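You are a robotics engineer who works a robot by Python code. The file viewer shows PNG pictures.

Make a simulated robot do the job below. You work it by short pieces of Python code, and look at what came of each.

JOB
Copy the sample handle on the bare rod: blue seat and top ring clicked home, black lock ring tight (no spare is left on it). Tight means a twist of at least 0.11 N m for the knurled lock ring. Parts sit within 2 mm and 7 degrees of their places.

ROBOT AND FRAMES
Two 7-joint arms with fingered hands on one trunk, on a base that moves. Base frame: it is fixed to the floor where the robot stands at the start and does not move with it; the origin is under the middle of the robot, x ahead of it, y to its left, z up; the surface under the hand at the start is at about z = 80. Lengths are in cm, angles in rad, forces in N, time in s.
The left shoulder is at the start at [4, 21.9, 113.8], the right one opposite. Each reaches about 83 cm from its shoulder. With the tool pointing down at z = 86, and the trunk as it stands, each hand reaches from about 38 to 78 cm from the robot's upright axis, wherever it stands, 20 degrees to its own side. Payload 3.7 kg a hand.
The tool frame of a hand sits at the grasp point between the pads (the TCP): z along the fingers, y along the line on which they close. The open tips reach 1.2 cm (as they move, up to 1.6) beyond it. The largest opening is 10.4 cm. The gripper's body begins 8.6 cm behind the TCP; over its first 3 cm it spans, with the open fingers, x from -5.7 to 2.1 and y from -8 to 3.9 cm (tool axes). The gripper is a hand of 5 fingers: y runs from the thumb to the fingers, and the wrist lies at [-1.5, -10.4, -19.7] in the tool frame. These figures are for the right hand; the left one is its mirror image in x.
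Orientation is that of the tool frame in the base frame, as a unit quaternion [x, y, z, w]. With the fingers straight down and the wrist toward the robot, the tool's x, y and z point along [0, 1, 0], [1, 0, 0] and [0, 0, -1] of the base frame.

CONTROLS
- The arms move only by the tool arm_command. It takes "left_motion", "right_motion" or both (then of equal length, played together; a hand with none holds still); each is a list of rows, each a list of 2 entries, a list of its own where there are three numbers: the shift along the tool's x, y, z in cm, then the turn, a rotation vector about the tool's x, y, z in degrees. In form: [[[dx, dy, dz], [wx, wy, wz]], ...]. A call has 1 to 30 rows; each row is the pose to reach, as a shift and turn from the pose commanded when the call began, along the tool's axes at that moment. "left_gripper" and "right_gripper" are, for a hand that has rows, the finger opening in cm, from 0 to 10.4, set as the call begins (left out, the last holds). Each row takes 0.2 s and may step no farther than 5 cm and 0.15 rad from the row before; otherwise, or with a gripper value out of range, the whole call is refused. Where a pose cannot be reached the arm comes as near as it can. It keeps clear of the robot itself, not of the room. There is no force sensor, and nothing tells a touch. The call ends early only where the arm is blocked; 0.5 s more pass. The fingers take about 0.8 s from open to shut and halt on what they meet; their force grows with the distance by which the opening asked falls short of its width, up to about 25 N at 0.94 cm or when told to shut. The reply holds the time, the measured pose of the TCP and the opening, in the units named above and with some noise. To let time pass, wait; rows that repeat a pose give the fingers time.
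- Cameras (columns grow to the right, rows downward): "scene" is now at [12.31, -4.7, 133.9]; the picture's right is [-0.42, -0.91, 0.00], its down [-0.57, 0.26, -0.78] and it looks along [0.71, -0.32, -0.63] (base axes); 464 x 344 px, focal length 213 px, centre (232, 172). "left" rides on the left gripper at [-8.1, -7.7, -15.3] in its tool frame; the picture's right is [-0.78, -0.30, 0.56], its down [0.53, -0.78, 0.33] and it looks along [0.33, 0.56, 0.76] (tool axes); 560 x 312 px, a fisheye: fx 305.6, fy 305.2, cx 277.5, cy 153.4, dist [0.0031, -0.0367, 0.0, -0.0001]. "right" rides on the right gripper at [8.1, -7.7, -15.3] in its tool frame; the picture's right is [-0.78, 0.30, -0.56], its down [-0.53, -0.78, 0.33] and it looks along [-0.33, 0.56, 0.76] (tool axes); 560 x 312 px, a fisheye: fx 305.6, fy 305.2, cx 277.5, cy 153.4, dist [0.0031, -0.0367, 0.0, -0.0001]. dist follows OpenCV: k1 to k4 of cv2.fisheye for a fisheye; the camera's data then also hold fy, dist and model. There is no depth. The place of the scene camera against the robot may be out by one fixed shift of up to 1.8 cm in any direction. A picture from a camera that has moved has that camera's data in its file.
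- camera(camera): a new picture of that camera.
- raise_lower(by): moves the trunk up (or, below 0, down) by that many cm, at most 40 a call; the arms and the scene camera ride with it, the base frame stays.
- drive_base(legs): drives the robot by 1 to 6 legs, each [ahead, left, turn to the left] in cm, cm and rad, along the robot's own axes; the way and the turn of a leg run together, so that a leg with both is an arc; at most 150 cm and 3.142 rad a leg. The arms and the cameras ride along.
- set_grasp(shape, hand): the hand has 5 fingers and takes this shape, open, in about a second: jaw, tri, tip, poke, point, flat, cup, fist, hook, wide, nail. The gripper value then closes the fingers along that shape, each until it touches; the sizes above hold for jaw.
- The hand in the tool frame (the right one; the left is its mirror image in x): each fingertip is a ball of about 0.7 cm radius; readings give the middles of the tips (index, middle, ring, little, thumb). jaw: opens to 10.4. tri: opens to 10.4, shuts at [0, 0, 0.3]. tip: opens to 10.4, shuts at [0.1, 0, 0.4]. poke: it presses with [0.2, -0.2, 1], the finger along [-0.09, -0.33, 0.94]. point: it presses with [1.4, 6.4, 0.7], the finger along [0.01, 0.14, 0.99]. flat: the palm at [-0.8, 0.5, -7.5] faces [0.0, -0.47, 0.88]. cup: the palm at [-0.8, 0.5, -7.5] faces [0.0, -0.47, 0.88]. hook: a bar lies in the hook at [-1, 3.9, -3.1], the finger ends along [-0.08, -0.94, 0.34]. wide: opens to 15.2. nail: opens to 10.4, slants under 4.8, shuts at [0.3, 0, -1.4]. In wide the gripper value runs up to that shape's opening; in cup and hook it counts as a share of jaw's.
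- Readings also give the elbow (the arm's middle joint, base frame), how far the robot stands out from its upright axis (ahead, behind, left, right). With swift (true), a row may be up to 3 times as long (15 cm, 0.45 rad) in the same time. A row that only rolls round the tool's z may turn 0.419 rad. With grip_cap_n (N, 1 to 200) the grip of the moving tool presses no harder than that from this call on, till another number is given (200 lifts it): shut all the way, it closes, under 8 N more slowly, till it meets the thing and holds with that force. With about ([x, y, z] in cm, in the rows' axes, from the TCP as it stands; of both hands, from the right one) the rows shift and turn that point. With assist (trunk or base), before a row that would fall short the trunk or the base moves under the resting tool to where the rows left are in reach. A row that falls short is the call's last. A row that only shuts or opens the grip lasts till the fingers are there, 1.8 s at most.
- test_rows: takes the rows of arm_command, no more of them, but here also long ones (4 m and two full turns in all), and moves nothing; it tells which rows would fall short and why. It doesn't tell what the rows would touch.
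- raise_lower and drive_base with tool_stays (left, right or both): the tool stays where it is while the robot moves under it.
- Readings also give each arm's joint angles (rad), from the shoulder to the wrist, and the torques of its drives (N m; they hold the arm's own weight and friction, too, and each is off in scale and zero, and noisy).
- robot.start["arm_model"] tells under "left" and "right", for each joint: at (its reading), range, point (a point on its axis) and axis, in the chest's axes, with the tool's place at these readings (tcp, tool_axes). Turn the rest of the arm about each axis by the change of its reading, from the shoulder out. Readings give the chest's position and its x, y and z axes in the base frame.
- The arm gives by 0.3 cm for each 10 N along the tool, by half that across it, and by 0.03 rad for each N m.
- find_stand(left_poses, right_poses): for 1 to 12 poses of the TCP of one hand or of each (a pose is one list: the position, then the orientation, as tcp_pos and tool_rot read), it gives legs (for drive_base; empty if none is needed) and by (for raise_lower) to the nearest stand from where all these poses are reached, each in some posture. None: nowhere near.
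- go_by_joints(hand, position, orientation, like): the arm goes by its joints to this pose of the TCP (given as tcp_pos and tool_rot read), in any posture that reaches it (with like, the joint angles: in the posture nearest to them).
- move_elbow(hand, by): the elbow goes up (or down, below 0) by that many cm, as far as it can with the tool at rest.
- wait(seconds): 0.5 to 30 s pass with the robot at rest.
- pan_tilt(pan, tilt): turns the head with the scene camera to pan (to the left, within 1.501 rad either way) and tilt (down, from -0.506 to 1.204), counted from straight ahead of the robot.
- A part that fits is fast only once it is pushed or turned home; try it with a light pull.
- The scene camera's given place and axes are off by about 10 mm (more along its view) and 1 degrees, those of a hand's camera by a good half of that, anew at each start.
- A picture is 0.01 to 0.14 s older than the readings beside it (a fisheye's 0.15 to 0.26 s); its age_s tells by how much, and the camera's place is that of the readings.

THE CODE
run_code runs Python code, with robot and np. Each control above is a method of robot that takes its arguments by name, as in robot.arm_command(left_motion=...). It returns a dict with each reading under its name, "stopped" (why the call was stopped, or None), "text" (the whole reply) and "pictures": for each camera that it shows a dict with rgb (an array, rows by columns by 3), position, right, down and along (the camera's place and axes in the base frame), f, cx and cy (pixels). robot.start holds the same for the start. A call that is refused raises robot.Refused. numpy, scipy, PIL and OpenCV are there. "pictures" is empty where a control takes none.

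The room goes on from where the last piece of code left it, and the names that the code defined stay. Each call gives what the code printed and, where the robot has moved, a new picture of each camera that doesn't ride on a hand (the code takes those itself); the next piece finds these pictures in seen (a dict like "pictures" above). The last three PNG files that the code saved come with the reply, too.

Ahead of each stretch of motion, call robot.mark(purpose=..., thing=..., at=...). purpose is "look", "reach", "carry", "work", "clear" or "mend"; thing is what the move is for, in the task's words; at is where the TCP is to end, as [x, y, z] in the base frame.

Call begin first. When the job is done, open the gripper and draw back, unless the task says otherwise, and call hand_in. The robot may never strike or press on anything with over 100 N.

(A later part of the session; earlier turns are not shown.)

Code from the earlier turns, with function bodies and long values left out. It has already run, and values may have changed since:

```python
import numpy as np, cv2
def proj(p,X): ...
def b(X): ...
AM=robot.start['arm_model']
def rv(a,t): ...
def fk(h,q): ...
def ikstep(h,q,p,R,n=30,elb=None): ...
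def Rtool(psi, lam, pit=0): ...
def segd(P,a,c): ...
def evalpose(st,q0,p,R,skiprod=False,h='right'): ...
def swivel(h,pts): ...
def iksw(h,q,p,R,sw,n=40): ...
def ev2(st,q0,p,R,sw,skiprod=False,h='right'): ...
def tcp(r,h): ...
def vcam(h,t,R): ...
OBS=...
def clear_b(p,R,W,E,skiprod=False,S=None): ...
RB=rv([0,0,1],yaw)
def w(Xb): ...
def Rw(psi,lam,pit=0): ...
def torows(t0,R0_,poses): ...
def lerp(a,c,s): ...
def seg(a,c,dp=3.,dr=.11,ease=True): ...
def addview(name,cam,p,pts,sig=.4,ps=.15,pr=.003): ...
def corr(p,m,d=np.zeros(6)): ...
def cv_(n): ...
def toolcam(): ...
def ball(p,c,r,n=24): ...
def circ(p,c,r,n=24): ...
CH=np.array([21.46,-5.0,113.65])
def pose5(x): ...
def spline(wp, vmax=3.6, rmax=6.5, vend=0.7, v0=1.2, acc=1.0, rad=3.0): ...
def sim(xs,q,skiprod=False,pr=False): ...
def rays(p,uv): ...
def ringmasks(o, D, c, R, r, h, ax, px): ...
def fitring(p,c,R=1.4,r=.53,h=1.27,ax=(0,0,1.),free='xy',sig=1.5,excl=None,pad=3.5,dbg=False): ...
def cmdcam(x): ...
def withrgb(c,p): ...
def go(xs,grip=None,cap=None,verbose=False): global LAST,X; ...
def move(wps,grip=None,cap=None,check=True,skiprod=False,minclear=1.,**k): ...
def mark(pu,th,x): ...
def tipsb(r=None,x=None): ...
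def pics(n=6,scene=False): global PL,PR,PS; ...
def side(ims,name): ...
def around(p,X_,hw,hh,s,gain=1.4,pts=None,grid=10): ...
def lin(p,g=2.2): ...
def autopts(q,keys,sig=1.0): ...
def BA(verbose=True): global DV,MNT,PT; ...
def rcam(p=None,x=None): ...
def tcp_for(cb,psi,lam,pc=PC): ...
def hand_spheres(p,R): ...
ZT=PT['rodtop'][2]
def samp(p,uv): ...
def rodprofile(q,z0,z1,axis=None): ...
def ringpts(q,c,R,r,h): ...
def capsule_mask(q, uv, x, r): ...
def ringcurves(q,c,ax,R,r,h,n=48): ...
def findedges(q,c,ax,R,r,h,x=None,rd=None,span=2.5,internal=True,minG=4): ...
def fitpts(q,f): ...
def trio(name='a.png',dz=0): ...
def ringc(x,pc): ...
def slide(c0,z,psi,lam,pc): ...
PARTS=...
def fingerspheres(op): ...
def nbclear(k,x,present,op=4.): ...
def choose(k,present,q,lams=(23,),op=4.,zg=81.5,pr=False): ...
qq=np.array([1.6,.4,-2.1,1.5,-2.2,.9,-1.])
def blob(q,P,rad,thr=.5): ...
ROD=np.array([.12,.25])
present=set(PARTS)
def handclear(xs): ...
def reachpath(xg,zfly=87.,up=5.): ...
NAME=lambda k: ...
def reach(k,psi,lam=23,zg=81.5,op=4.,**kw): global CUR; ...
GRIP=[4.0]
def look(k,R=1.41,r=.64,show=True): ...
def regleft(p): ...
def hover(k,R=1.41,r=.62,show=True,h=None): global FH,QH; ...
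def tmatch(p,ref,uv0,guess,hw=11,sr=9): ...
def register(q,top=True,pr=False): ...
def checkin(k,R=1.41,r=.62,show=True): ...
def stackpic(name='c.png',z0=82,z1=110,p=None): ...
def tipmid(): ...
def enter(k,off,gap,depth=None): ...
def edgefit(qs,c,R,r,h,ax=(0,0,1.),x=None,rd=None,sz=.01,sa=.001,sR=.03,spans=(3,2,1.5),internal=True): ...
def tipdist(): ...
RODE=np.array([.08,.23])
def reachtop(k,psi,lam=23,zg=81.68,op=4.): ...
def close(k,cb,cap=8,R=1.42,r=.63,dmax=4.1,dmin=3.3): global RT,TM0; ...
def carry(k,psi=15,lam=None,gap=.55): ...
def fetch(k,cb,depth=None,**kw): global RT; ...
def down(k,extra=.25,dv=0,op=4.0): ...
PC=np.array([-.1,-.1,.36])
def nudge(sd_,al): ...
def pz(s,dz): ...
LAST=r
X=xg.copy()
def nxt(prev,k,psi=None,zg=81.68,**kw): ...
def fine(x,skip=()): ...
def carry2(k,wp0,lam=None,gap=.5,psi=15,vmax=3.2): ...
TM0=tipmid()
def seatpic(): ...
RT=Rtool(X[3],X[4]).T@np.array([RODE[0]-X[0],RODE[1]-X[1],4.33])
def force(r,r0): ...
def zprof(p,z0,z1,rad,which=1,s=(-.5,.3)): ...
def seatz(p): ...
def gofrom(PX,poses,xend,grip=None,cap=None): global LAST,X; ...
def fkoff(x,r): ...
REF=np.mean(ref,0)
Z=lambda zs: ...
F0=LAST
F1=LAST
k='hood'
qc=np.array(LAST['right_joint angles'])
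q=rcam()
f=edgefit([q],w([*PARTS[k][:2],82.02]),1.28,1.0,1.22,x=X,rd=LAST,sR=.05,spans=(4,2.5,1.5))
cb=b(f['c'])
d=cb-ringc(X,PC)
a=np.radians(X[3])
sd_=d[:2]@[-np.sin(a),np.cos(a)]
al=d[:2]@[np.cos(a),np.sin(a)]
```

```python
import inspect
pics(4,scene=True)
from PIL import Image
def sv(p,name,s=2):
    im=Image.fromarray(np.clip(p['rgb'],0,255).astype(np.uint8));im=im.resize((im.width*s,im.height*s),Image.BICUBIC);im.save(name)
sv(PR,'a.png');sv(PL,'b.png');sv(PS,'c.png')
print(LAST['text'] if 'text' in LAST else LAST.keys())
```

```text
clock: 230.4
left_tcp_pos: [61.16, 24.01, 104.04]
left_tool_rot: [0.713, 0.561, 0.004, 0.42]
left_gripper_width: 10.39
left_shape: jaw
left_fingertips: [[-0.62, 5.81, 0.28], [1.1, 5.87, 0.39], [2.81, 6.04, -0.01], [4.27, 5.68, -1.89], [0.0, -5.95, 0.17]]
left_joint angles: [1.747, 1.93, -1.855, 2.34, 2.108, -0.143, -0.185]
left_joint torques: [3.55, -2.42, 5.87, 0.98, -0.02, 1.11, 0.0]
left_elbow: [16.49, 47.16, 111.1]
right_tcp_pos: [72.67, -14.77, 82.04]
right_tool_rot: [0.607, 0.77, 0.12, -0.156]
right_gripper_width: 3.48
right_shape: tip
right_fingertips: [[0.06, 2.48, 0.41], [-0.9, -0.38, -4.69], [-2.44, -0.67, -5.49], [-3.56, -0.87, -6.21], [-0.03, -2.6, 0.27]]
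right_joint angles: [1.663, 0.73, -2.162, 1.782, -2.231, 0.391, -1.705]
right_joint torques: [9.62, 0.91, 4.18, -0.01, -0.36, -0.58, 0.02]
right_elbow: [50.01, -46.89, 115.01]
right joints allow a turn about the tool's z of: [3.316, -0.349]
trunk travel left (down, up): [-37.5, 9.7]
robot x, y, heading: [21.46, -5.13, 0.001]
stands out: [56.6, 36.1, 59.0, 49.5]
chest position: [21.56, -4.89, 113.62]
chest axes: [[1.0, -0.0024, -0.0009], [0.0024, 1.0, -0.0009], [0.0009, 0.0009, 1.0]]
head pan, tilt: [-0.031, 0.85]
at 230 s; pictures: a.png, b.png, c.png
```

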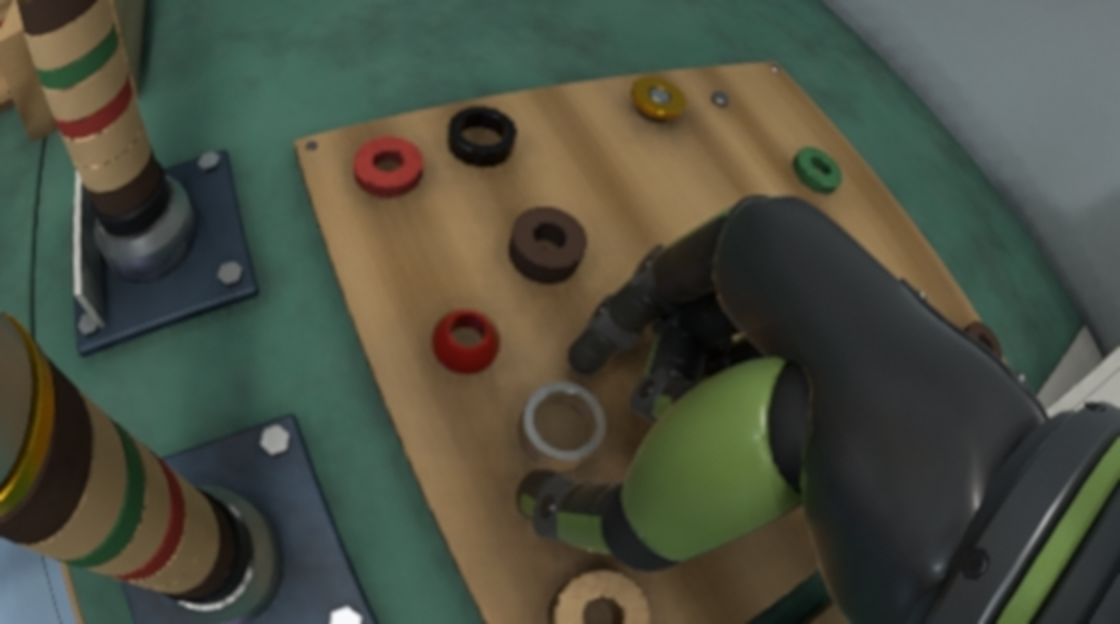

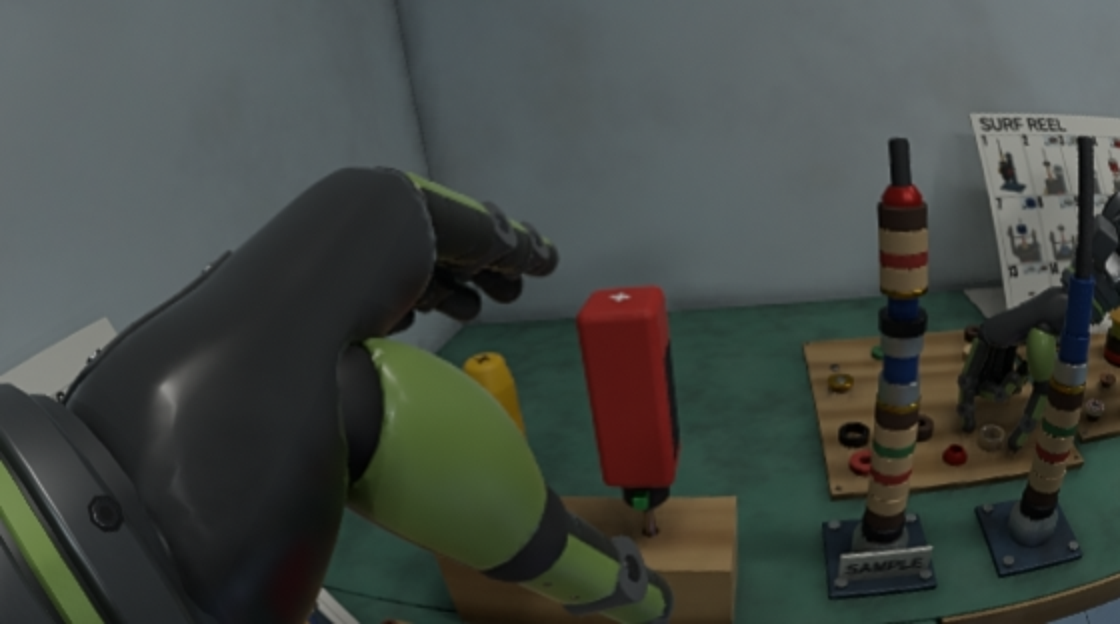

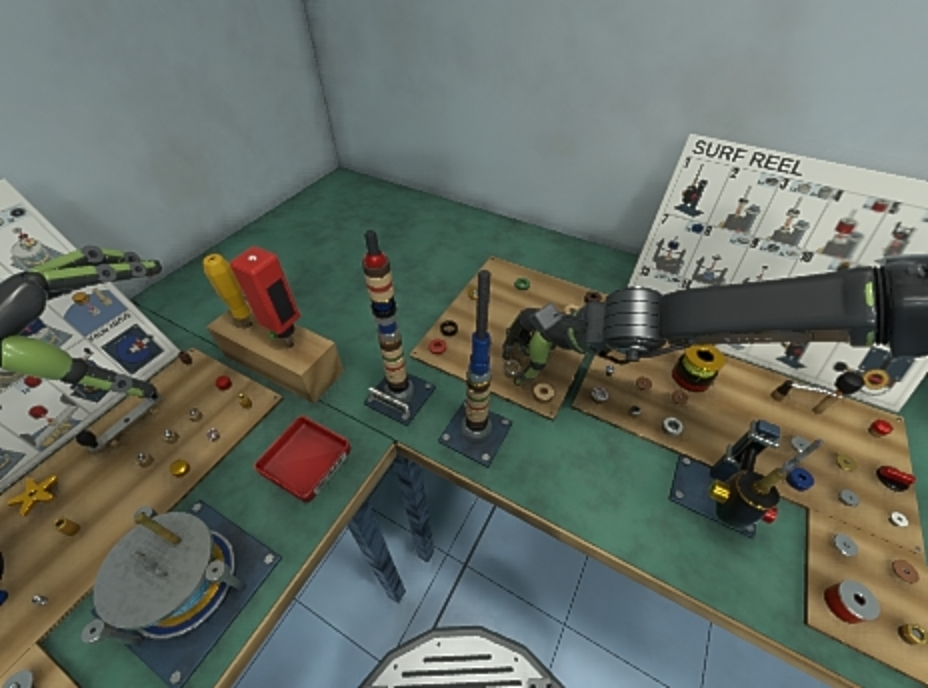

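```python
mark('reach','silver hood',X)
close('hood',cb,cap=8,R=1.32,r=1.01,dmax=3.95,dmin=3.2)
q=rcam();q['isright']=True
f=edgefit([q],w(ringc(X,RT)),1.32,1.01,1.15,x=X,rd=LAST,sR=.015,sa=.03,spans=(3,2,1.5));print(b(f['c']),RB.T@f['ax'],f['R'],f['r'],f['h'],f['n'],f['med'])
side([around(q,f['c'],45,45,7,1.7,fitpts(q,f)),around(corr(PL,MNT['left'],DV['L2']),f['c'],20,25,12,1.6)],'a.png')
```

```text
t 232.1 X [12.05  0.38 82.05 45.   23.  ] err [ 0.07  0.04 -0.  ] [-0.4  -0.03  0.06] w 2.05 tips [-0.05, 1.73, 0.36] [-0.07, -1.92, 0.35] elb [ 10. -39. 115.] q [1.662, 0.73, -2.162, 1.782, -2.232, 0.391, -1.703] stopped None
tipdist 3.65
top in tool [ 0.11 -0.17  0.08] [76] 0.2
[11.84  0.35 82.02] [0.01 0.   1.  ] 1.3303945219146398 1.012631961131207 1.1506815612356653 [78] 0.16522081589962279
at 232 s; pictures: scene, a.png
```

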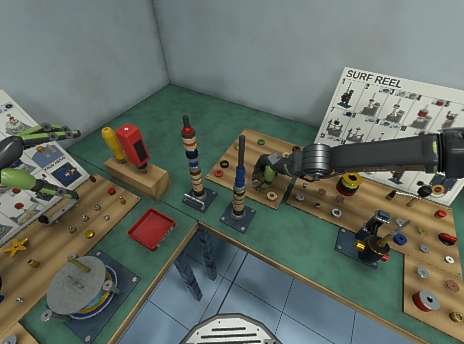

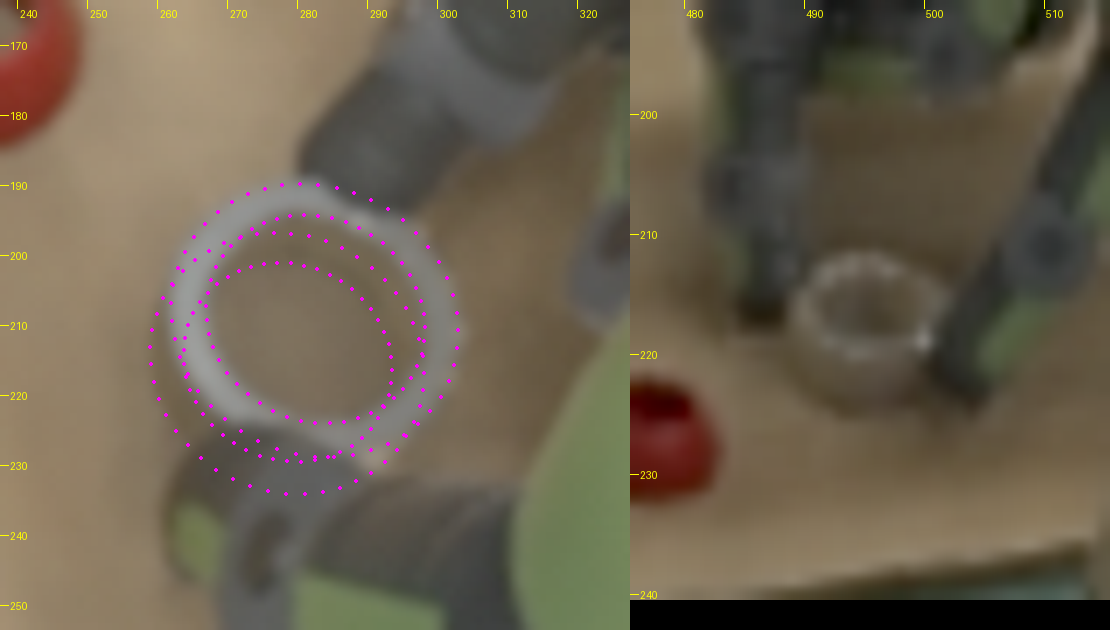

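```python
carry('hood',gap=.5);print('tipdist %.2f'%tipdist());RT=RT+np.array([0,tipmid()[1]-TM0[1],0]);off,gap=hover('hood',R=1.32,r=1.01)
```

```text
carry clear 3.1
rows 16 clear (5.1, 'shaft', array([12.,  0., 83., 45., 23.]))
t 235.8 X [  0.25   0.18 110.54  15.    23.  ] err [-0.13 -0.01  0.08] [ 0.11 -0.29  0.5 ] w 2.07 tips [-0.05, 1.73, 0.36] [-0.07, -1.92, 0.35] elb [  2. -38. 135.] q [2.461, 0.574, -1.95, 2.222, -1.662, 1.124, -1.037] stopped None
tipdist 3.65
reg 7 [ 0.01 -0.05 -0.04] [-0.06 -0.15  0.54] res 0.35 sc 0.99
ring top [  0.08   0.19 110.47] tilt [-0.04 -0.02] gap 0.47 corr [-0.03  0.02] rodlat [-0.05  0.2   0.03] R r h 1.32 1.00 1.21 [88, 24] 0.2 dzL 0.01
at 236 s; pictures: scene, a.png
```

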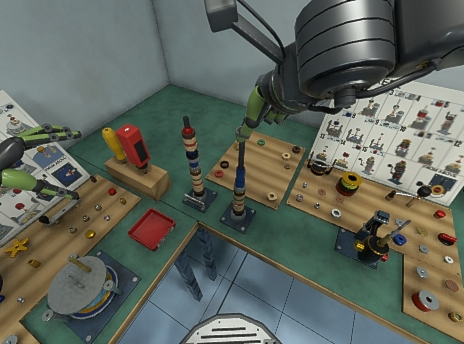

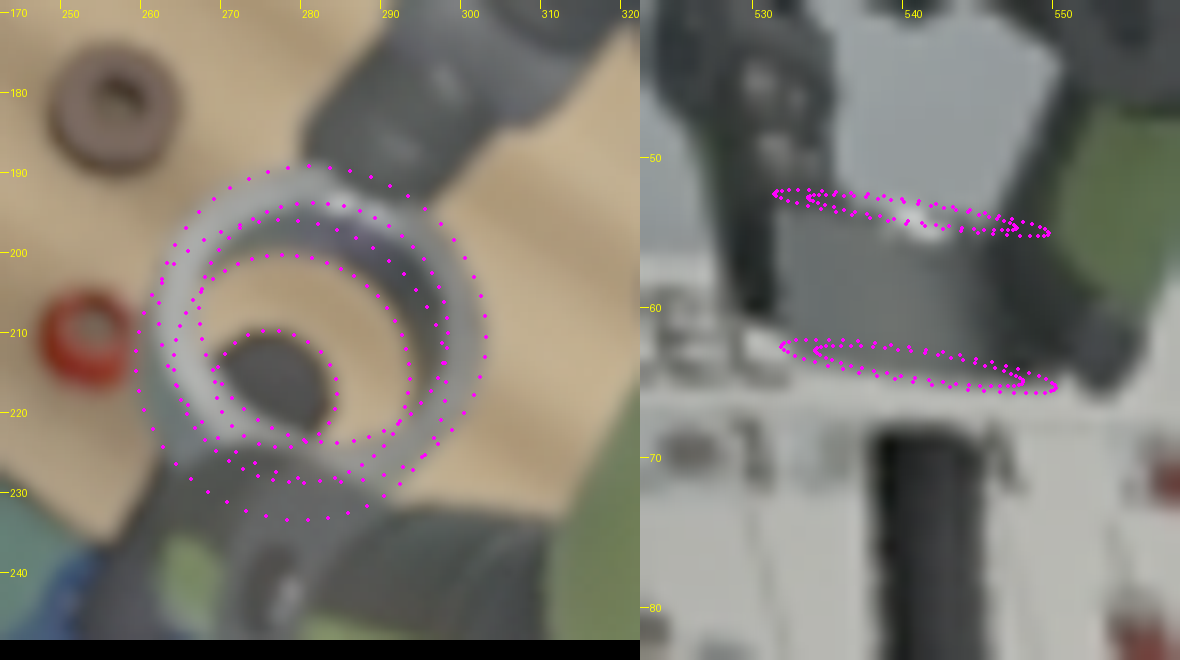

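```python
xt=X+[off[0],off[1],0,0,0];xt[2]=102.05
mark('carry','silver hood onto the blue seat',np.r_[xt[:2],98.3])
move([xt],skiprod=True,vmax=2.6,v0=.5,acc=.6,vend=.45)
pics(5);q=rcam();q['isright']=True;ql,dz=regleft(PL) if False else (corr(PL,MNT['left'],DV['L2']),0)
f=edgefit([q],w(ringc(X,RT)),1.32,1.005,1.21,x=X,rd=LAST,sz=.03,sa=.04,sR=.01,spans=(3,2,1.5));print(b(f['c']),RB.T@f['ax'],f['R'],f['r'],f['h'],f['n'],f['med'])
side([around(q,f['c'],40,40,8,1.8,np.vstack([circ(q,w([*RODE,100.35]),.96),circ(q,w([*RODE,104]),.55)])),around(ql,f['c']-[0,0,1],18,22,15,1.6,fitpts(ql,f))],'a.png')
around(q,f['c'],35,35,12,1.9).save('b.png')
```

```text
rows 7 clear (8.9, 'stack', array([  0.,   0., 102.,  15.,  23.]))
t 237.6 X [  0.22   0.2  102.05  15.    23.  ] err [-0.02 -0.03  0.15] [ 0.05 -0.34  0.17] w 2.07 tips [-0.05, 1.73, 0.36] [-0.07, -1.92, 0.35] elb [  4. -35. 132.] q [2.297, 0.52, -2.065, 2.328, -1.983, 1.101, -0.777] stopped None
[  0.07   0.29 102.02] [-0.02 -0.01  1.  ] 1.3228384841781493 1.0047507330341103 1.2086772516944313 [69] 0.2214365852502119
at 238 s; pictures: scene, a.png, b.png
```

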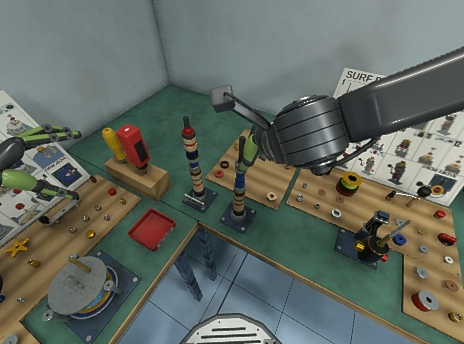

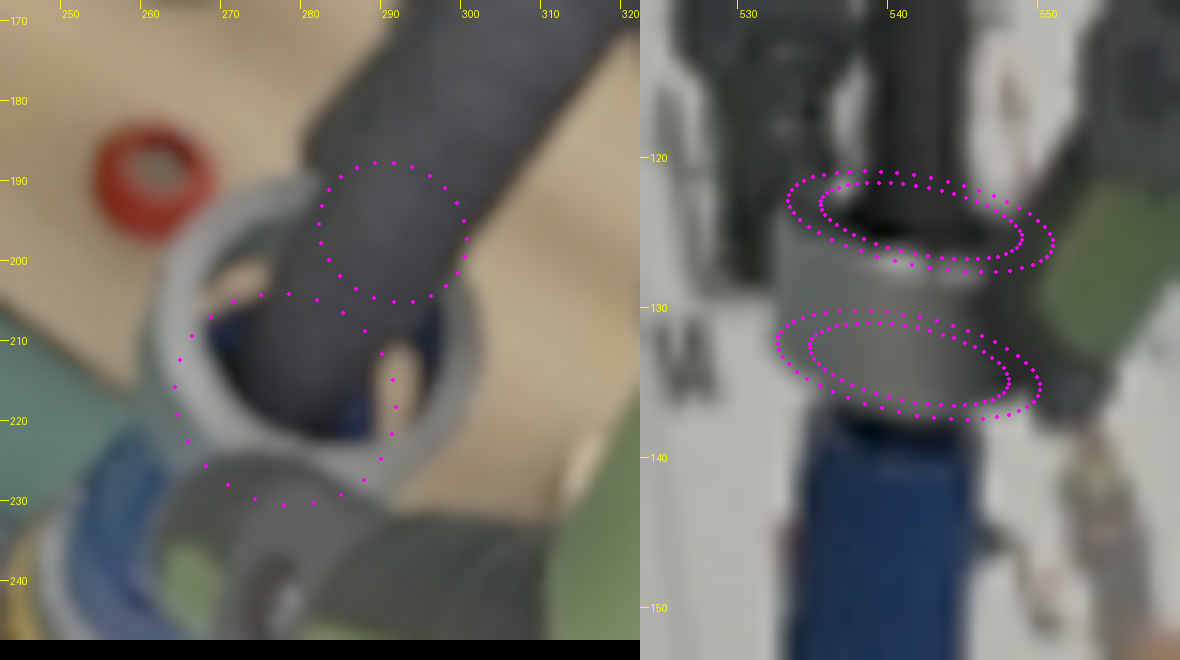

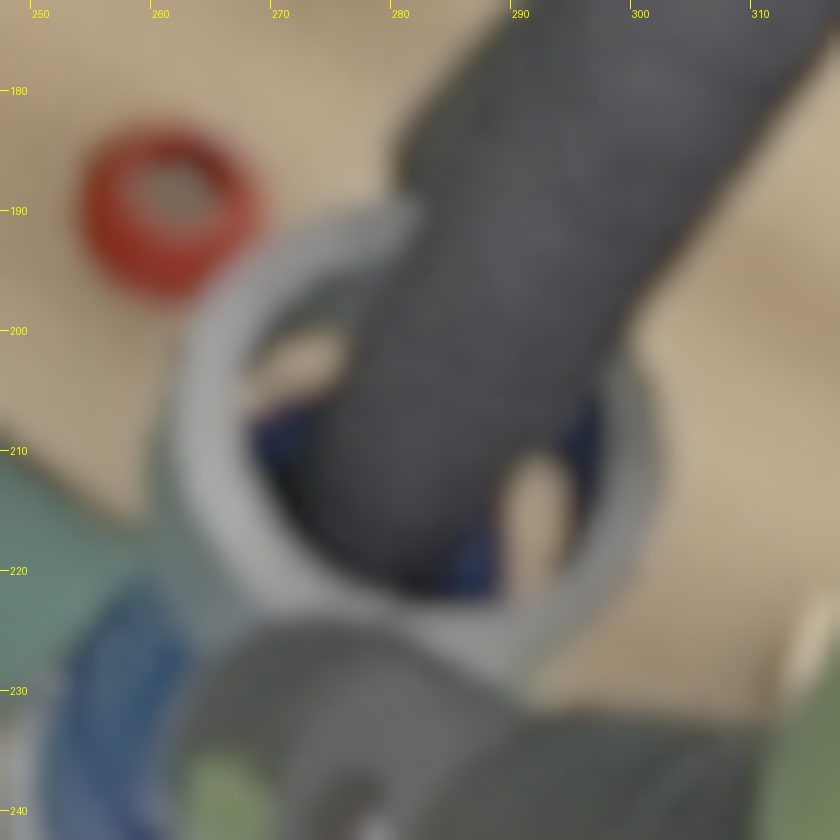

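```python
ax=w([*RODE,ZT])
for z in (103.2,104.5,106): 
    o,wd,s_=rodprofile(q,z-.4,z+.4,ax);print('R',z,o,wd,RB.T@s_)
sR_=RB.T@s_;print('hood lat R',(b(f['c'])[:2]-RODE)@sR_[:2])
def prof(q,z0,z1,half=1.8):
    dn=q['position']-ax;dn[2]=0;dn/=np.linalg.norm(dn);s_=np.cross([0,0,1],dn);ss=np.arange(-half,half+.001,.02)
    G=np.array([[[*(ax[:2]+s_[:2]*s),z] for s in ss] for z in np.linspace(z0,z1,8)]);I=samp(q,proj(q,G.reshape(-1,3))).reshape(8,-1,3).mean(0)
    g=np.linalg.norm(np.gradient(I,axis=0),axis=1);pk=[(round(ss[i],2),round(g[i],1)) for i in range(2,len(g)-2) if g[i]==g[max(0,i-6):i+7].max() and g[i]>.8];return pk,RB.T@s_
for z0,z1 in((98.6,99.8),(100.9,101.3),(101.3,101.8),(103,104),(107,108)): print(z0,prof(ql,z0,z1))
fl=edgefit([ql],f['c'],1.32,1.005,1.21,ax=f['ax'],sz=.15,sa=.01,sR=.005,spans=(2,1.5));print(b(fl['c']),fl['n'],fl['med'])
```

```text
R 103.2 0.01 1.683 [ 0.04 -1.    0.  ]
R 104.5 -0.184 1.426 [ 0.04 -1.    0.  ]
R 106 -0.116 1.303 [ 0.04 -1.    0.  ]
hood lat R -0.06278760044280408
98.6 ([(np.float64(-1.16), np.float64(17.5)), (np.float64(0.78), np.float64(14.2)), (np.float64(1.18), np.float64(1.9)), (np.float64(1.54), np.float64(2.8))], array([-0.55, -0.84,  0.  ]))
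100.9 ([(np.float64(-1.72), np.float64(1.2)), (np.float64(-1.44), np.float64(5.7)), (np.float64(-0.52), np.float64(0.9)), (np.float64(0.46), np.float64(2.2)), (np.float64(1.4), np.float64(1.6))], array([-0.55, -0.84,  0.  ]))
101.3 ([(np.float64(-1.5), np.float64(8.3)), (np.float64(-0.42), np.float64(3.4)), (np.float64(-0.02), np.float64(4.7)), (np.float64(0.56), np.float64(3.5)), (np.float64(1.22), np.float64(3.5))], array([-0.55, -0.84,  0.  ]))
103 ([(np.float64(-1.38), np.float64(1.0)), (np.float64(-0.88), np.float64(8.4)), (np.float64(-0.68), np.float64(11.4)), (np.float64(-0.36), np.float64(1.2)), (np.float64(0.38), np.float64(15.5)), (np.float64(0.84), np.float64(4.3)), (np.float64(1.42), np.float64(16.7))], array([-0.55, -0.84,  0.  ]))
107 ([(np.float64(-1.38), np.float64(0.9)), (np.float64(-0.16), np.float64(1.6)), (np.float64(0.44), np.float64(4.4)), (np.float64(0.78), np.float64(1.8)), (np.float64(1.2), np.float64(1.9))], array([-0.55, -0.84,  0.  ]))
[  0.23   0.31 101.99] [54] 0.3535479702534343
at 238 s; pictures: none, as the robot has not moved
```

```python
F1=LAST;x1=X+[0,.05,0,0,0]
go([x1+[0,0,-.2,0,0],x1+[0,0,-.5,0,0],x1+[0,0,-.8,0,0],x1+[0,0,-1.1,0,0]]);print(force(LAST,F1))
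pics(4);q=rcam();q['isright']=True;ql=corr(PL,MNT['left'],DV['L2'])
f=edgefit([q],w(ringc(X,RT)),1.32,1.005,1.21,x=X,rd=LAST,sz=.03,sa=.06,sR=.01,spans=(3,2,1.5));print(b(f['c']),RB.T@f['ax'],f['n'],f['med'])
side([around(q,f['c'],35,35,9,1.8),around(ql,f['c']-[0,0,1],18,22,15,1.6,fitpts(ql,f))],'a.png')
```

```text
t 238.9 X [  0.22   0.25 100.95  15.    23.  ] err [-0.06 -0.    0.17] [-0.19 -0.19 -0.12] w 2.2 tips [0.0, 1.57, 0.42] [-0.15, -1.95, 0.28] elb [  4. -35. 131.] q [2.269, 0.511, -2.077, 2.337, -2.028, 1.107, -0.745] stopped None
[-0.98  0.57 -1.2 ]
[  0.12   0.41 100.92] [0.04 0.01 1.  ] [65] 0.2003182460206959
at 239 s; pictures: scene, a.png
```

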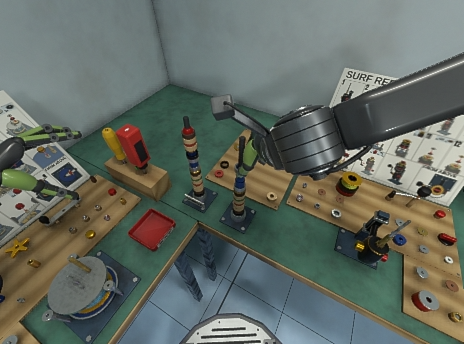

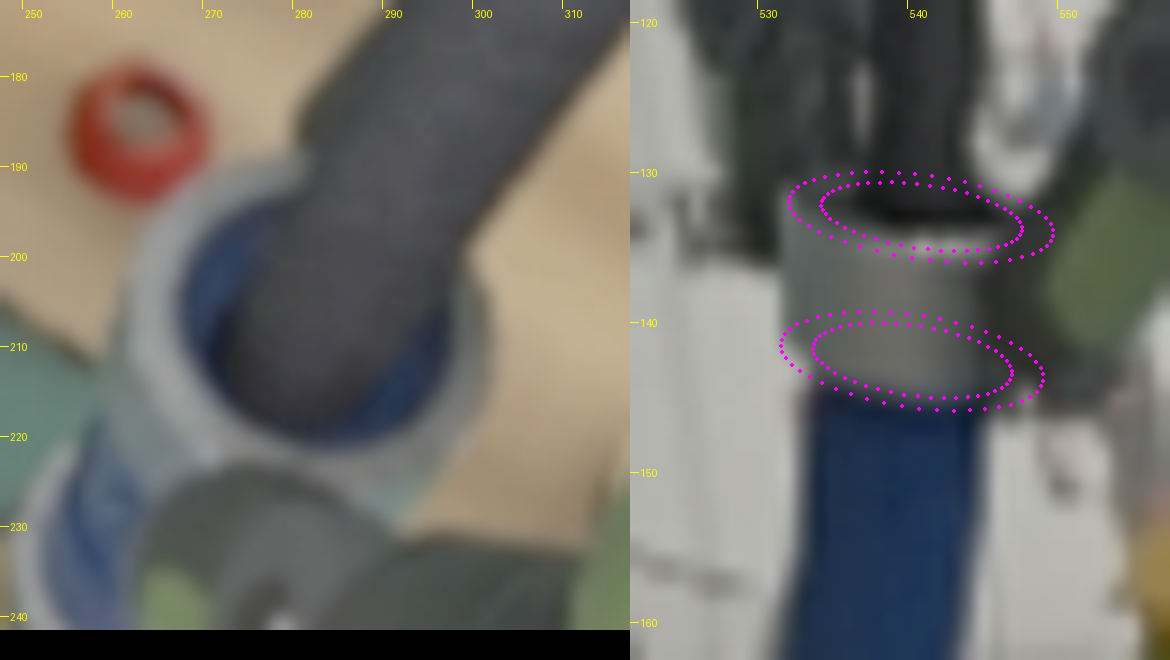

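```python
xt=X.copy();xt[2]=98.1
move([xt],skiprod=True,vmax=1.2,v0=.5,acc=.4,vend=.4);print(force(LAST,F1))
pics(4);q=rcam();q['isright']=True;ql=corr(PL,MNT['left'],DV['L2'])
f=edgefit([q],w(ringc(X,RT)),1.32,1.005,1.21,x=X,rd=LAST,sz=.03,sa=.06,sR=.01,spans=(3,2,1.5));print(b(f['c']),RB.T@f['ax'],f['n'],f['med'])
side([around(q,f['c'],35,35,9,1.8),around(ql,f['c']-[0,0,1],18,22,15,1.6,fitpts(ql,f))],'a.png');stackpic('b.png',91,103)
print(choose('lock',present,qq,zg=81.64)[:6])
```

```text
rows 4 clear (5.6, 'stack', array([ 0.,  0., 98., 15., 23.]))
t 239.9 X [ 0.22  0.25 98.1  15.   23.  ] err [-0.01 -0.11  0.15] [-0.11 -0.37  0.01] w 2.24 tips [0.0, 1.57, 0.42] [-0.03, -1.87, 0.35] elb [  5. -34. 130.] q [2.204, 0.487, -2.122, 2.351, -2.14, 1.112, -0.67] stopped None
[-2.32 -2.1   0.92]
[ 0.02  0.37 98.08] [ 0.02 -0.02  1.  ] [54] 0.25547062866067294
[(np.float64(7.45), 45, 23, (0.62, 'red1'), (5.5, 'sample'), 0.48), (np.float64(7.42), 50, 23, (0.85, 'red1'), (6.2, 'sample'), 0.49), (np.float64(7.37), 55, 23, (1.09, 'red1'), (6.8, 'sample'), 0.24), (np.float64(6.45), 40, 23, (0.39, 'red1'), (5.0, 'sample'), 0.48), (np.float64(5.4), 35, 23, (0.18, 'red1'), (4.5, 'sample'), 0.47), (np.float64(4.47), 30, 23, (-0.02, 'red1'), (4.0, 'sample'), 0.47)]
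at 240 s; pictures: scene, a.png, b.png
```

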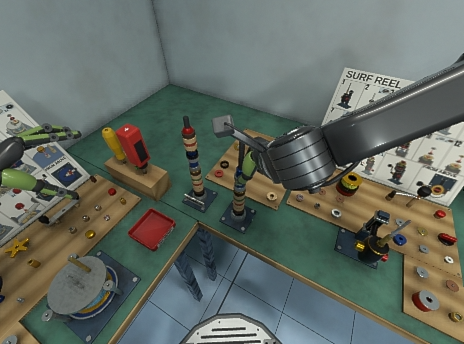

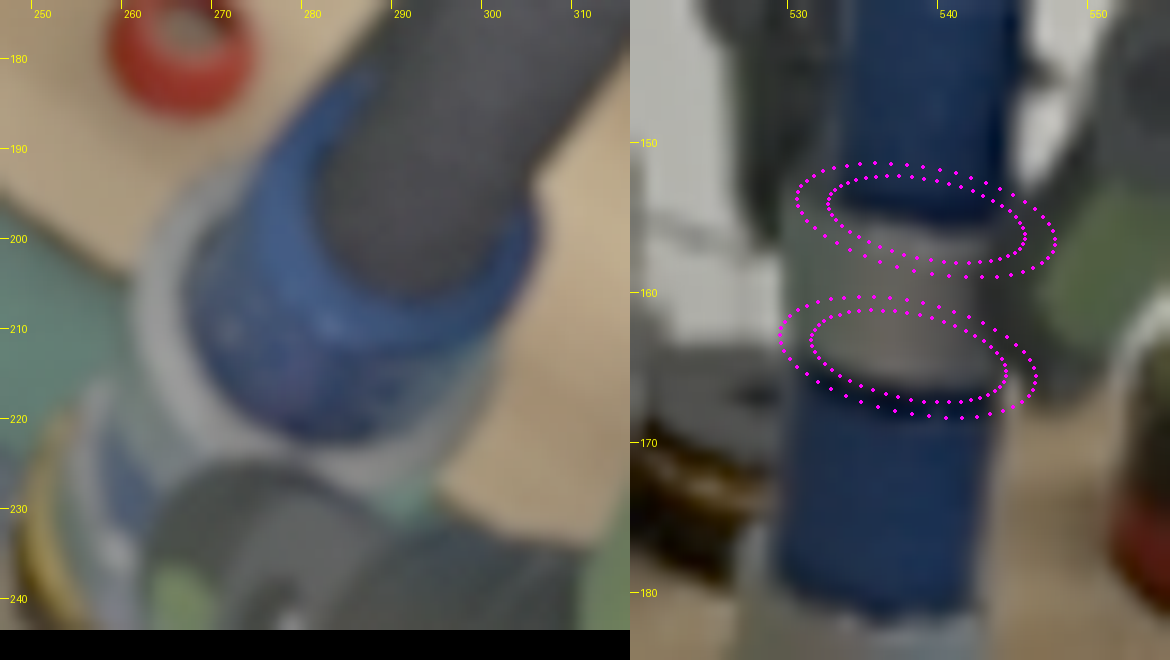

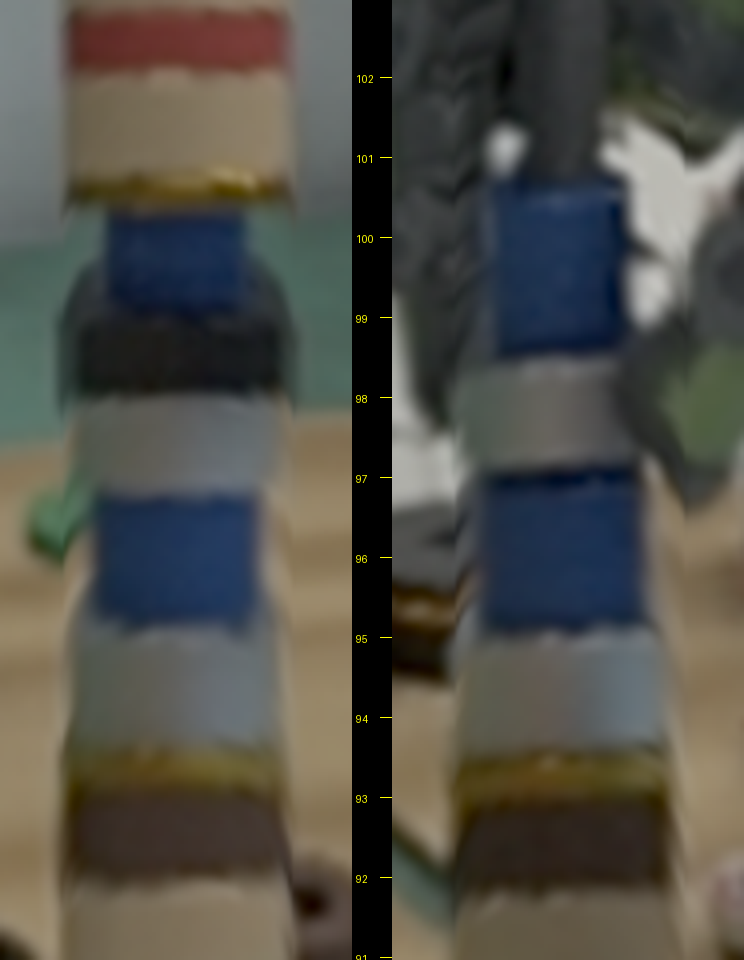

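```python
mark('clear','silver hood',X);go([X+[0,0,-.1,0,0]],grip=4.0);GRIP[0]=4.0
OBS['stack2']=((.12,.25,94),(.12,.25,99.3),1.3)
k='lock';reach(k,50,zg=81.64,op=4.0)
cb,sd_,al=look(k,R=1.41,r=1.0);stackpic('b.png',91,103)
```

```text
t 241.2 X [ 0.22  0.25 98.   15.   23.  ] err [-0.   -0.02  0.17] [-0.01 -0.41 -0.  ] w 4.09 tips [0.07, 2.67, 0.36] [0.01, -2.83, 0.26] elb [  5. -34. 130.] q [2.201, 0.487, -2.122, 2.349, -2.143, 1.112, -0.668] stopped None
nb (0.85, 'red1') [[1.4, -4.1, 99.0, 15.0, 23.0], [5.6, -4.0, 95.4, 27.8, 23.0], [12.4, 2.6, 91.2, 47.4, 23.0], [14.9, 13.4, 87.0, 50.0, 23.0], [14.9, 13.4, 82.0, 50.0, 23.0]]
Traceback (most recent call last):
  File "code110", line 3, in <module>
    k='lock';reach(k,50,zg=81.64,op=4.0)
             ~~~~~^^^^^^^^^^^^^^^^^^^^^^
  File "code39", line 28, in reach
    mark('reach',NAME(k),xg);move(wp,grip=op if abs(op-GRIP[0])>.01 else None,rad=[3,5,5,3],vend=.45,v0=.9,minclear=.3);GRIP[0]=op
                             ~~~~^^^^^^^^^^^^^^^^^^^^^^^^^^^^^^^^^^^^^^^^^^^^^^^^^^^^^^^^^^^^^^^^^^^^^^^^^^^^^^^^^^^^^^
  File "code25", line 27, in move
    assert e<.03,('ik',x,q,e)
           ^^^^^
AssertionError: ('ik', array([13.18,  6.14, 89.83, 48.16, 23.  ]), array([ 2.14,  0.28, -2.54,  1.67, -2.11, -0.04, -1.3 ]), np.float64(0.3300533850709961))
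at 241 s; pictures: scene
```

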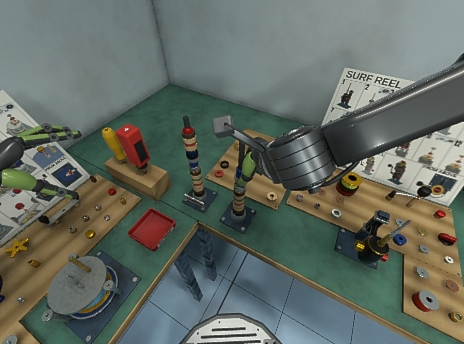

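```python
q0=np.array(LAST['right_joint angles']);print(q0)
pics(4);stackpic('b.png',91,103)
for psi in(40,45,50):
    xg=tcp_for([*PARTS['lock'][:2],81.64],psi,23);wp=reachpath(xg);xs=spline([X]+wp,rad=[3,5,5,3],vend=.45,v0=.9)
    for sw in (None,115,110,105):
        qq_=q0.copy() if sw is None else iksw('right',q0,pose5(X)[0]-CH,pose5(X)[1],np.radians(sw))[0]
        el=fk('right',qq_)[2][3]+CH;em=0;q6=[]
        for x in xs:
            p,R=pose5(x);qq_,e=ikstep('right',qq_,p-CH,R);em=max(em,e);q6.append(qq_[5])
        print(psi,sw,np.round(el[2],1),round(em,3),np.round(qq_,2),round(min(q6),2))
```

```text
[ 2.2   0.49 -2.12  2.35 -2.14  1.11 -0.67]
40 None 129.9 0.0 [ 1.75  0.2  -2.42  1.31 -1.95  0.21 -1.51] 0.2
40 115 126.3 0.0 [ 1.65  0.29 -2.21  1.31 -1.94  0.34 -1.7 ] 0.34
40 110 124.1 0.0 [ 1.59  0.33 -2.1   1.31 -1.96  0.41 -1.78] 0.41
40 105 121.8 0.0 [ 1.53  0.36 -1.99  1.31 -1.99  0.47 -1.84] 0.47
45 None 129.9 0.0 [ 1.76  0.18 -2.47  1.27 -1.43  0.12 -2.06] 0.12
45 115 126.3 0.0 [ 1.65  0.28 -2.23  1.27 -1.66  0.28 -2.04] 0.28
45 110 124.1 0.0 [ 1.59  0.33 -2.1   1.27 -1.73  0.36 -2.07] 0.36
45 105 121.8 0.0 [ 1.52  0.36 -1.99  1.27 -1.79  0.43 -2.1 ] 0.43
50 None 129.9 0.33 [ 1.8   0.11 -2.54  1.22 -2.83 -0.11 -0.59] -0.14
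50 115 126.3 0.0 [ 1.6   0.3  -2.15  1.22 -1.39  0.31 -2.43] 0.31
50 110 124.1 0.0 [ 1.56  0.33 -2.06  1.22 -1.48  0.36 -2.41] 0.36
50 105 121.8 0.0 [ 1.51  0.35 -1.97  1.22 -1.57  0.42 -2.4 ] 0.42
at 241 s; pictures: b.png
```

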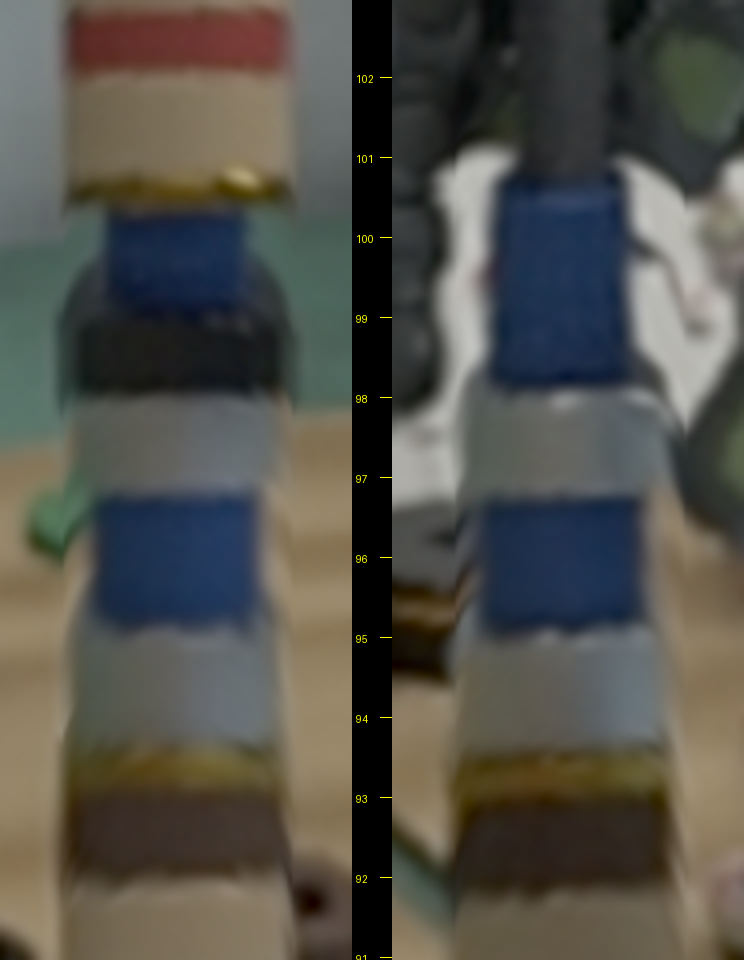

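```python
print(np.degrees(swivel('right',fk('right',q0)[2])),AM['right']['range'])
for sw in (123,115,105,95):
    q1=iksw('right',q0,pose5(X)[0]-CH,pose5(X)[1],np.radians(sw))[0];rg=np.array(AM['right']['range'])
    print('sw',sw)
    for rng_ in (range(15,111,5),range(15,-101,-5)):
        qq_=q1.copy();out=[]
        for psi in rng_:
            x=tcp_for([*RODE,99.3],psi,23);p,R=pose5(x);qq_,e=ikstep('right',qq_,p-CH,R);pts=fk('right',qq_)[2]+CH
            c=clear_b(x[:3],Rtool(psi,23),b(pts[5]),b(pts[3]),True,b(pts[1]));m=np.minimum(qq_-rg[:,0],rg[:,1]-qq_)
            if psi%15==0: out.append((psi,round(e,3),float(c[0]),c[1],int(m.argmin())+1,round(float(m.min()),2),round(float(qq_[5]),2)))
        print(out)
```

```text
123.45315359497278 [[-1.15192, 2.96706], [-0.40143, 2.56563], [-2.56563, 2.56563], [0.03491, 2.51327], [-2.86234, 2.86234], [-2.00713, 2.00713], [-3.00197, 3.00197]]
sw 123
[(15, np.float64(0.0), 3.4, 'stack2', 4, 0.18, 1.1), (30, np.float64(0.0), 3.3, 'stack2', 4, 0.2, 0.88), (45, np.float64(0.0), 3.3, 'stack2', 4, 0.27, 0.62), (60, np.float64(0.0), 3.3, 'stack2', 3, 0.27, 0.41), (75, np.float64(0.0), 3.3, 'stack2', 7, 0.26, 0.55), (90, np.float64(0.041), 3.3, 'stack2', 7, 0.03, 0.99), (105, np.float64(0.221), -3.5, 'shaft', 7, 0.03, 1.67)]
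[(15, np.float64(0.0), 3.4, 'stack2', 4, 0.18, 1.1), (0, np.float64(0.0), 3.4, 'stack2', 4, 0.21, 1.3), (-15, np.float64(0.0), 3.4, 'stack2', 4, 0.28, 1.45), (-30, np.float64(0.0), 3.4, 'stack2', 4, 0.39, 1.57), (-45, np.float64(0.0), 3.4, 'stack2', 6, 0.35, 1.66), (-60, np.float64(0.0), 3.4, 'stack2', 6, 0.26, 1.74), (-75, np.float64(0.0), 3.4, 'stack2', 6, 0.19, 1.81), (-90, np.float64(0.0), 3.4, 'stack2', 6, 0.13, 1.87)]
sw 115
[(15, np.float64(0.0), 3.4, 'stack2', 4, 0.18, 1.22), (30, np.float64(0.0), 3.3, 'stack2', 4, 0.2, 0.99), (45, np.float64(0.0), 3.3, 'stack2', 4, 0.27, 0.75), (60, np.float64(0.0), 3.3, 'stack2', 4, 0.37, 0.57), (75, np.float64(0.0), 3.3, 'stack2', 7, 0.32, 0.62), (90, np.float64(0.04), 3.3, 'stack2', 7, 0.03, 0.99), (105, np.float64(0.221), -3.5, 'shaft', 7, 0.03, 1.67)]
[(15, np.float64(0.0), 3.4, 'stack2', 4, 0.18, 1.22), (0, np.float64(0.0), 3.4, 'stack2', 4, 0.21, 1.42), (-15, np.float64(0.0), 3.4, 'stack2', 4, 0.28, 1.58), (-30, np.float64(0.0), 3.4, 'stack2', 6, 0.3, 1.71), (-45, np.float64(0.0), 3.4, 'stack2', 6, 0.2, 1.81), (-60, np.float64(0.0), 3.4, 'stack2', 6, 0.12, 1.88), (-75, np.float64(0.0), 3.4, 'stack2', 6, 0.06, 1.95), (-90, np.float64(0.0), 3.4, 'stack2', 6, 0.03, 1.98)]
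sw 105
[(15, np.float64(0.0), 3.4, 'stack2', 4, 0.18, 1.36), (30, np.float64(0.0), 3.3, 'stack2', 4, 0.2, 1.13), (45, np.float64(0.0), 3.3, 'stack2', 4, 0.27, 0.9), (60, np.float64(0.0), 3.3, 'stack2', 4, 0.37, 0.74), (75, np.float64(0.0), 3.3, 'stack2', 7, 0.37, 0.74), (90, np.float64(0.035), 3.3, 'stack2', 7, 0.03, 1.0), (105, np.float64(0.22), -3.5, 'shaft', 7, 0.03, 1.67)]
[(15, np.float64(0.0), 3.4, 'stack2', 4, 0.18, 1.36), (0, np.float64(0.0), 3.4, 'stack2', 4, 0.21, 1.58), (-15, np.float64(0.0), 3.4, 'stack2', 6, 0.25, 1.76), (-30, np.float64(0.0), 3.4, 'stack2', 6, 0.11, 1.9), (-45, np.float64(0.0), 3.4, 'stack2', 6, 0.03, 1.98), (-60, np.float64(0.0), 3.4, 'stack2', 6, 0.03, 1.98), (-75, np.float64(0.0), 3.4, 'stack2', 6, 0.03, 1.98), (-90, np.float64(0.0), 3.4, 'stack2', 6, 0.03, 1.98)]
sw 95
[(15, np.float64(0.0), 3.4, 'stack2', 4, 0.18, 1.5), (30, np.float64(0.0), 3.3, 'stack2', 4, 0.2, 1.26), (45, np.float64(0.0), 3.3, 'stack2', 4, 0.27, 1.04), (60, np.float64(0.0), 3.3, 'stack2', 4, 0.37, 0.89), (75, np.float64(0.0), 3.3, 'stack2', 7, 0.41, 0.87), (90, np.float64(0.021), 3.3, 'stack2', 7, 0.03, 1.03), (105, np.float64(0.22), -3.6, 'shaft', 7, 0.03, 1.68)]
[(15, np.float64(0.0), 3.4, 'stack2', 4, 0.18, 1.5), (0, np.float64(0.0), 3.4, 'stack2', 4, 0.21, 1.73), (-15, np.float64(0.0), 3.4, 'stack2', 6, 0.08, 1.93), (-30, np.float64(0.0), 3.4, 'stack2', 6, 0.03, 1.98), (-45, np.float64(0.0), 3.4, 'stack2', 6, 0.03, 1.98), (-60, np.float64(0.0), 3.4, 'stack2', 6, 0.03, 1.98), (-75, np.float64(0.0), 3.4, 'stack2', 6, 0.03, 1.98), (-90, np.float64(0.0), 3.4, 'stack2', 6, 0.03, 1.98)]
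at 241 s; pictures: none, as the robot has not moved
```

```python
k='lock';reach(k,42,zg=81.64,op=3.65)
cb,sd_,al=look(k,R=1.41,r=1.0)
```

```text
nb (0.54, 'red1') [[1.4, -4.1, 99.0, 15.0, 23.0], [6.3, -3.2, 95.4, 24.6, 23.0], [12.1, 0.1, 91.2, 39.0, 23.0], [14.9, 13.4, 87.0, 42.0, 23.0], [14.9, 13.4, 82.0, 42.0, 23.0]]
rows 15 clear (2.5, 'rod', array([ 1., -1., 98., 15., 23.]))
t 244.7 X [14.86 13.38 82.01 42.   23.  ] err [0.02 0.1  0.06] [-0.32 -0.23  0.02] w 3.46 tips [-0.05, 2.64, 0.43] [0.02, -2.59, 0.28] elb [  9. -26. 114.] q [1.614, 0.318, -2.142, 1.309, -1.878, 0.367, -1.854] stopped None
seen [14.65 13.36 81.66] map [14.76 13.35 81.66] left of pinch 0.08 along -0.07 R r h 1.46 1.03 0.92 [85] 0.16
at 245 s; pictures: scene, a.png
```

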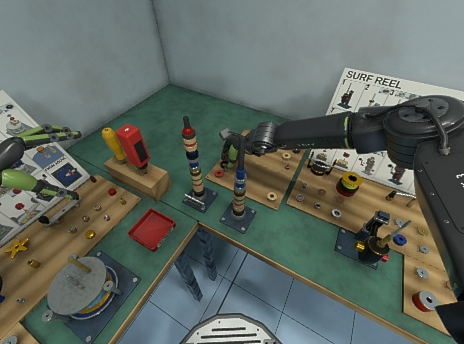

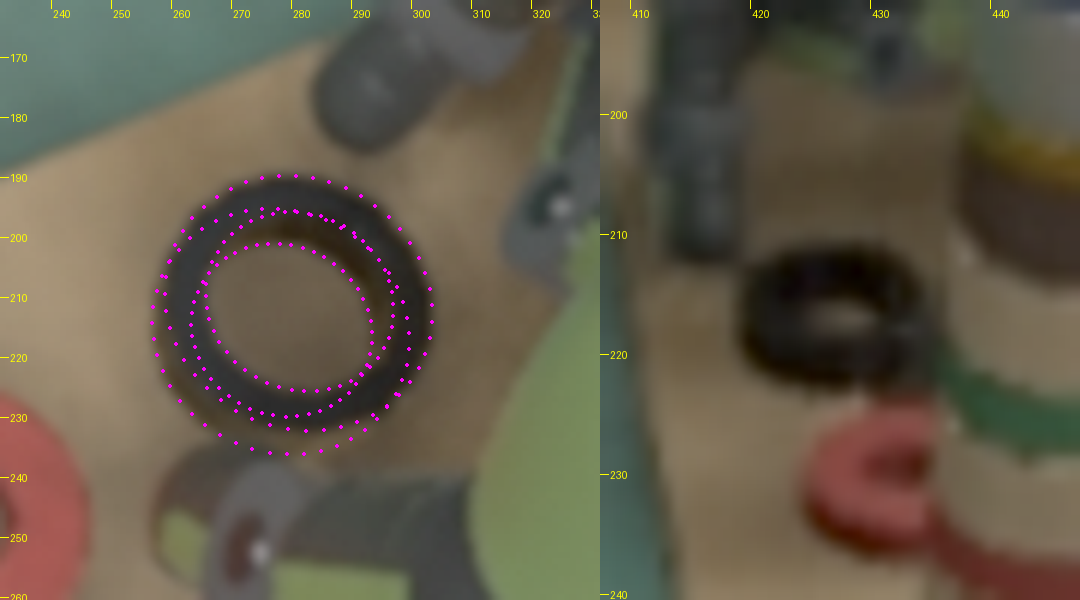

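```python
a=np.radians(X[3]);xg=X+[-np.sin(a)*.06,np.cos(a)*.06,-.04,0,0]
go([xg,xg,xg],grip=0,cap=7);GRIP[0]=0;print('tipdist %.2f'%tipdist());TM0=tipmid()
pics(5);q=rcam();q['isright']=True
f=edgefit([q],w(cb),1.45,1.03,.9,x=X,rd=LAST,sR=.015,sa=.04,spans=(4,2.5,1.5));print(b(f['c']),RB.T@f['ax'],f['R'],f['r'],f['h'],f['n'],f['med'])
RT=Rtool(X[3],X[4]).T@(b(f['c'])-X[:3]);print(RT)
side([around(q,f['c'],45,45,7,1.9,fitpts(q,f)),around(corr(PL,MNT['left'],DV['L2']),f['c'],20,25,12,1.6)],'a.png')
```

```text
t 246.0 X [14.82 13.42 81.97 42.   23.  ] err [0.03 0.1  0.11] [-0.34 -0.2  -0.14] w 2.39 tips [0.0, 2.07, 0.42] [-0.07, -1.98, 0.29] elb [  9. -26. 114.] q [1.614, 0.316, -2.14, 1.307, -1.88, 0.368, -1.852] stopped None
tipdist 4.05
[14.79 13.42 81.66] [ 0. -0.  1.] 1.468278232879955 1.0324515830265935 0.9011167190762189 [79] 0.1762655461591828
[-0.11 -0.02  0.29]
at 246 s; pictures: scene, a.png
```

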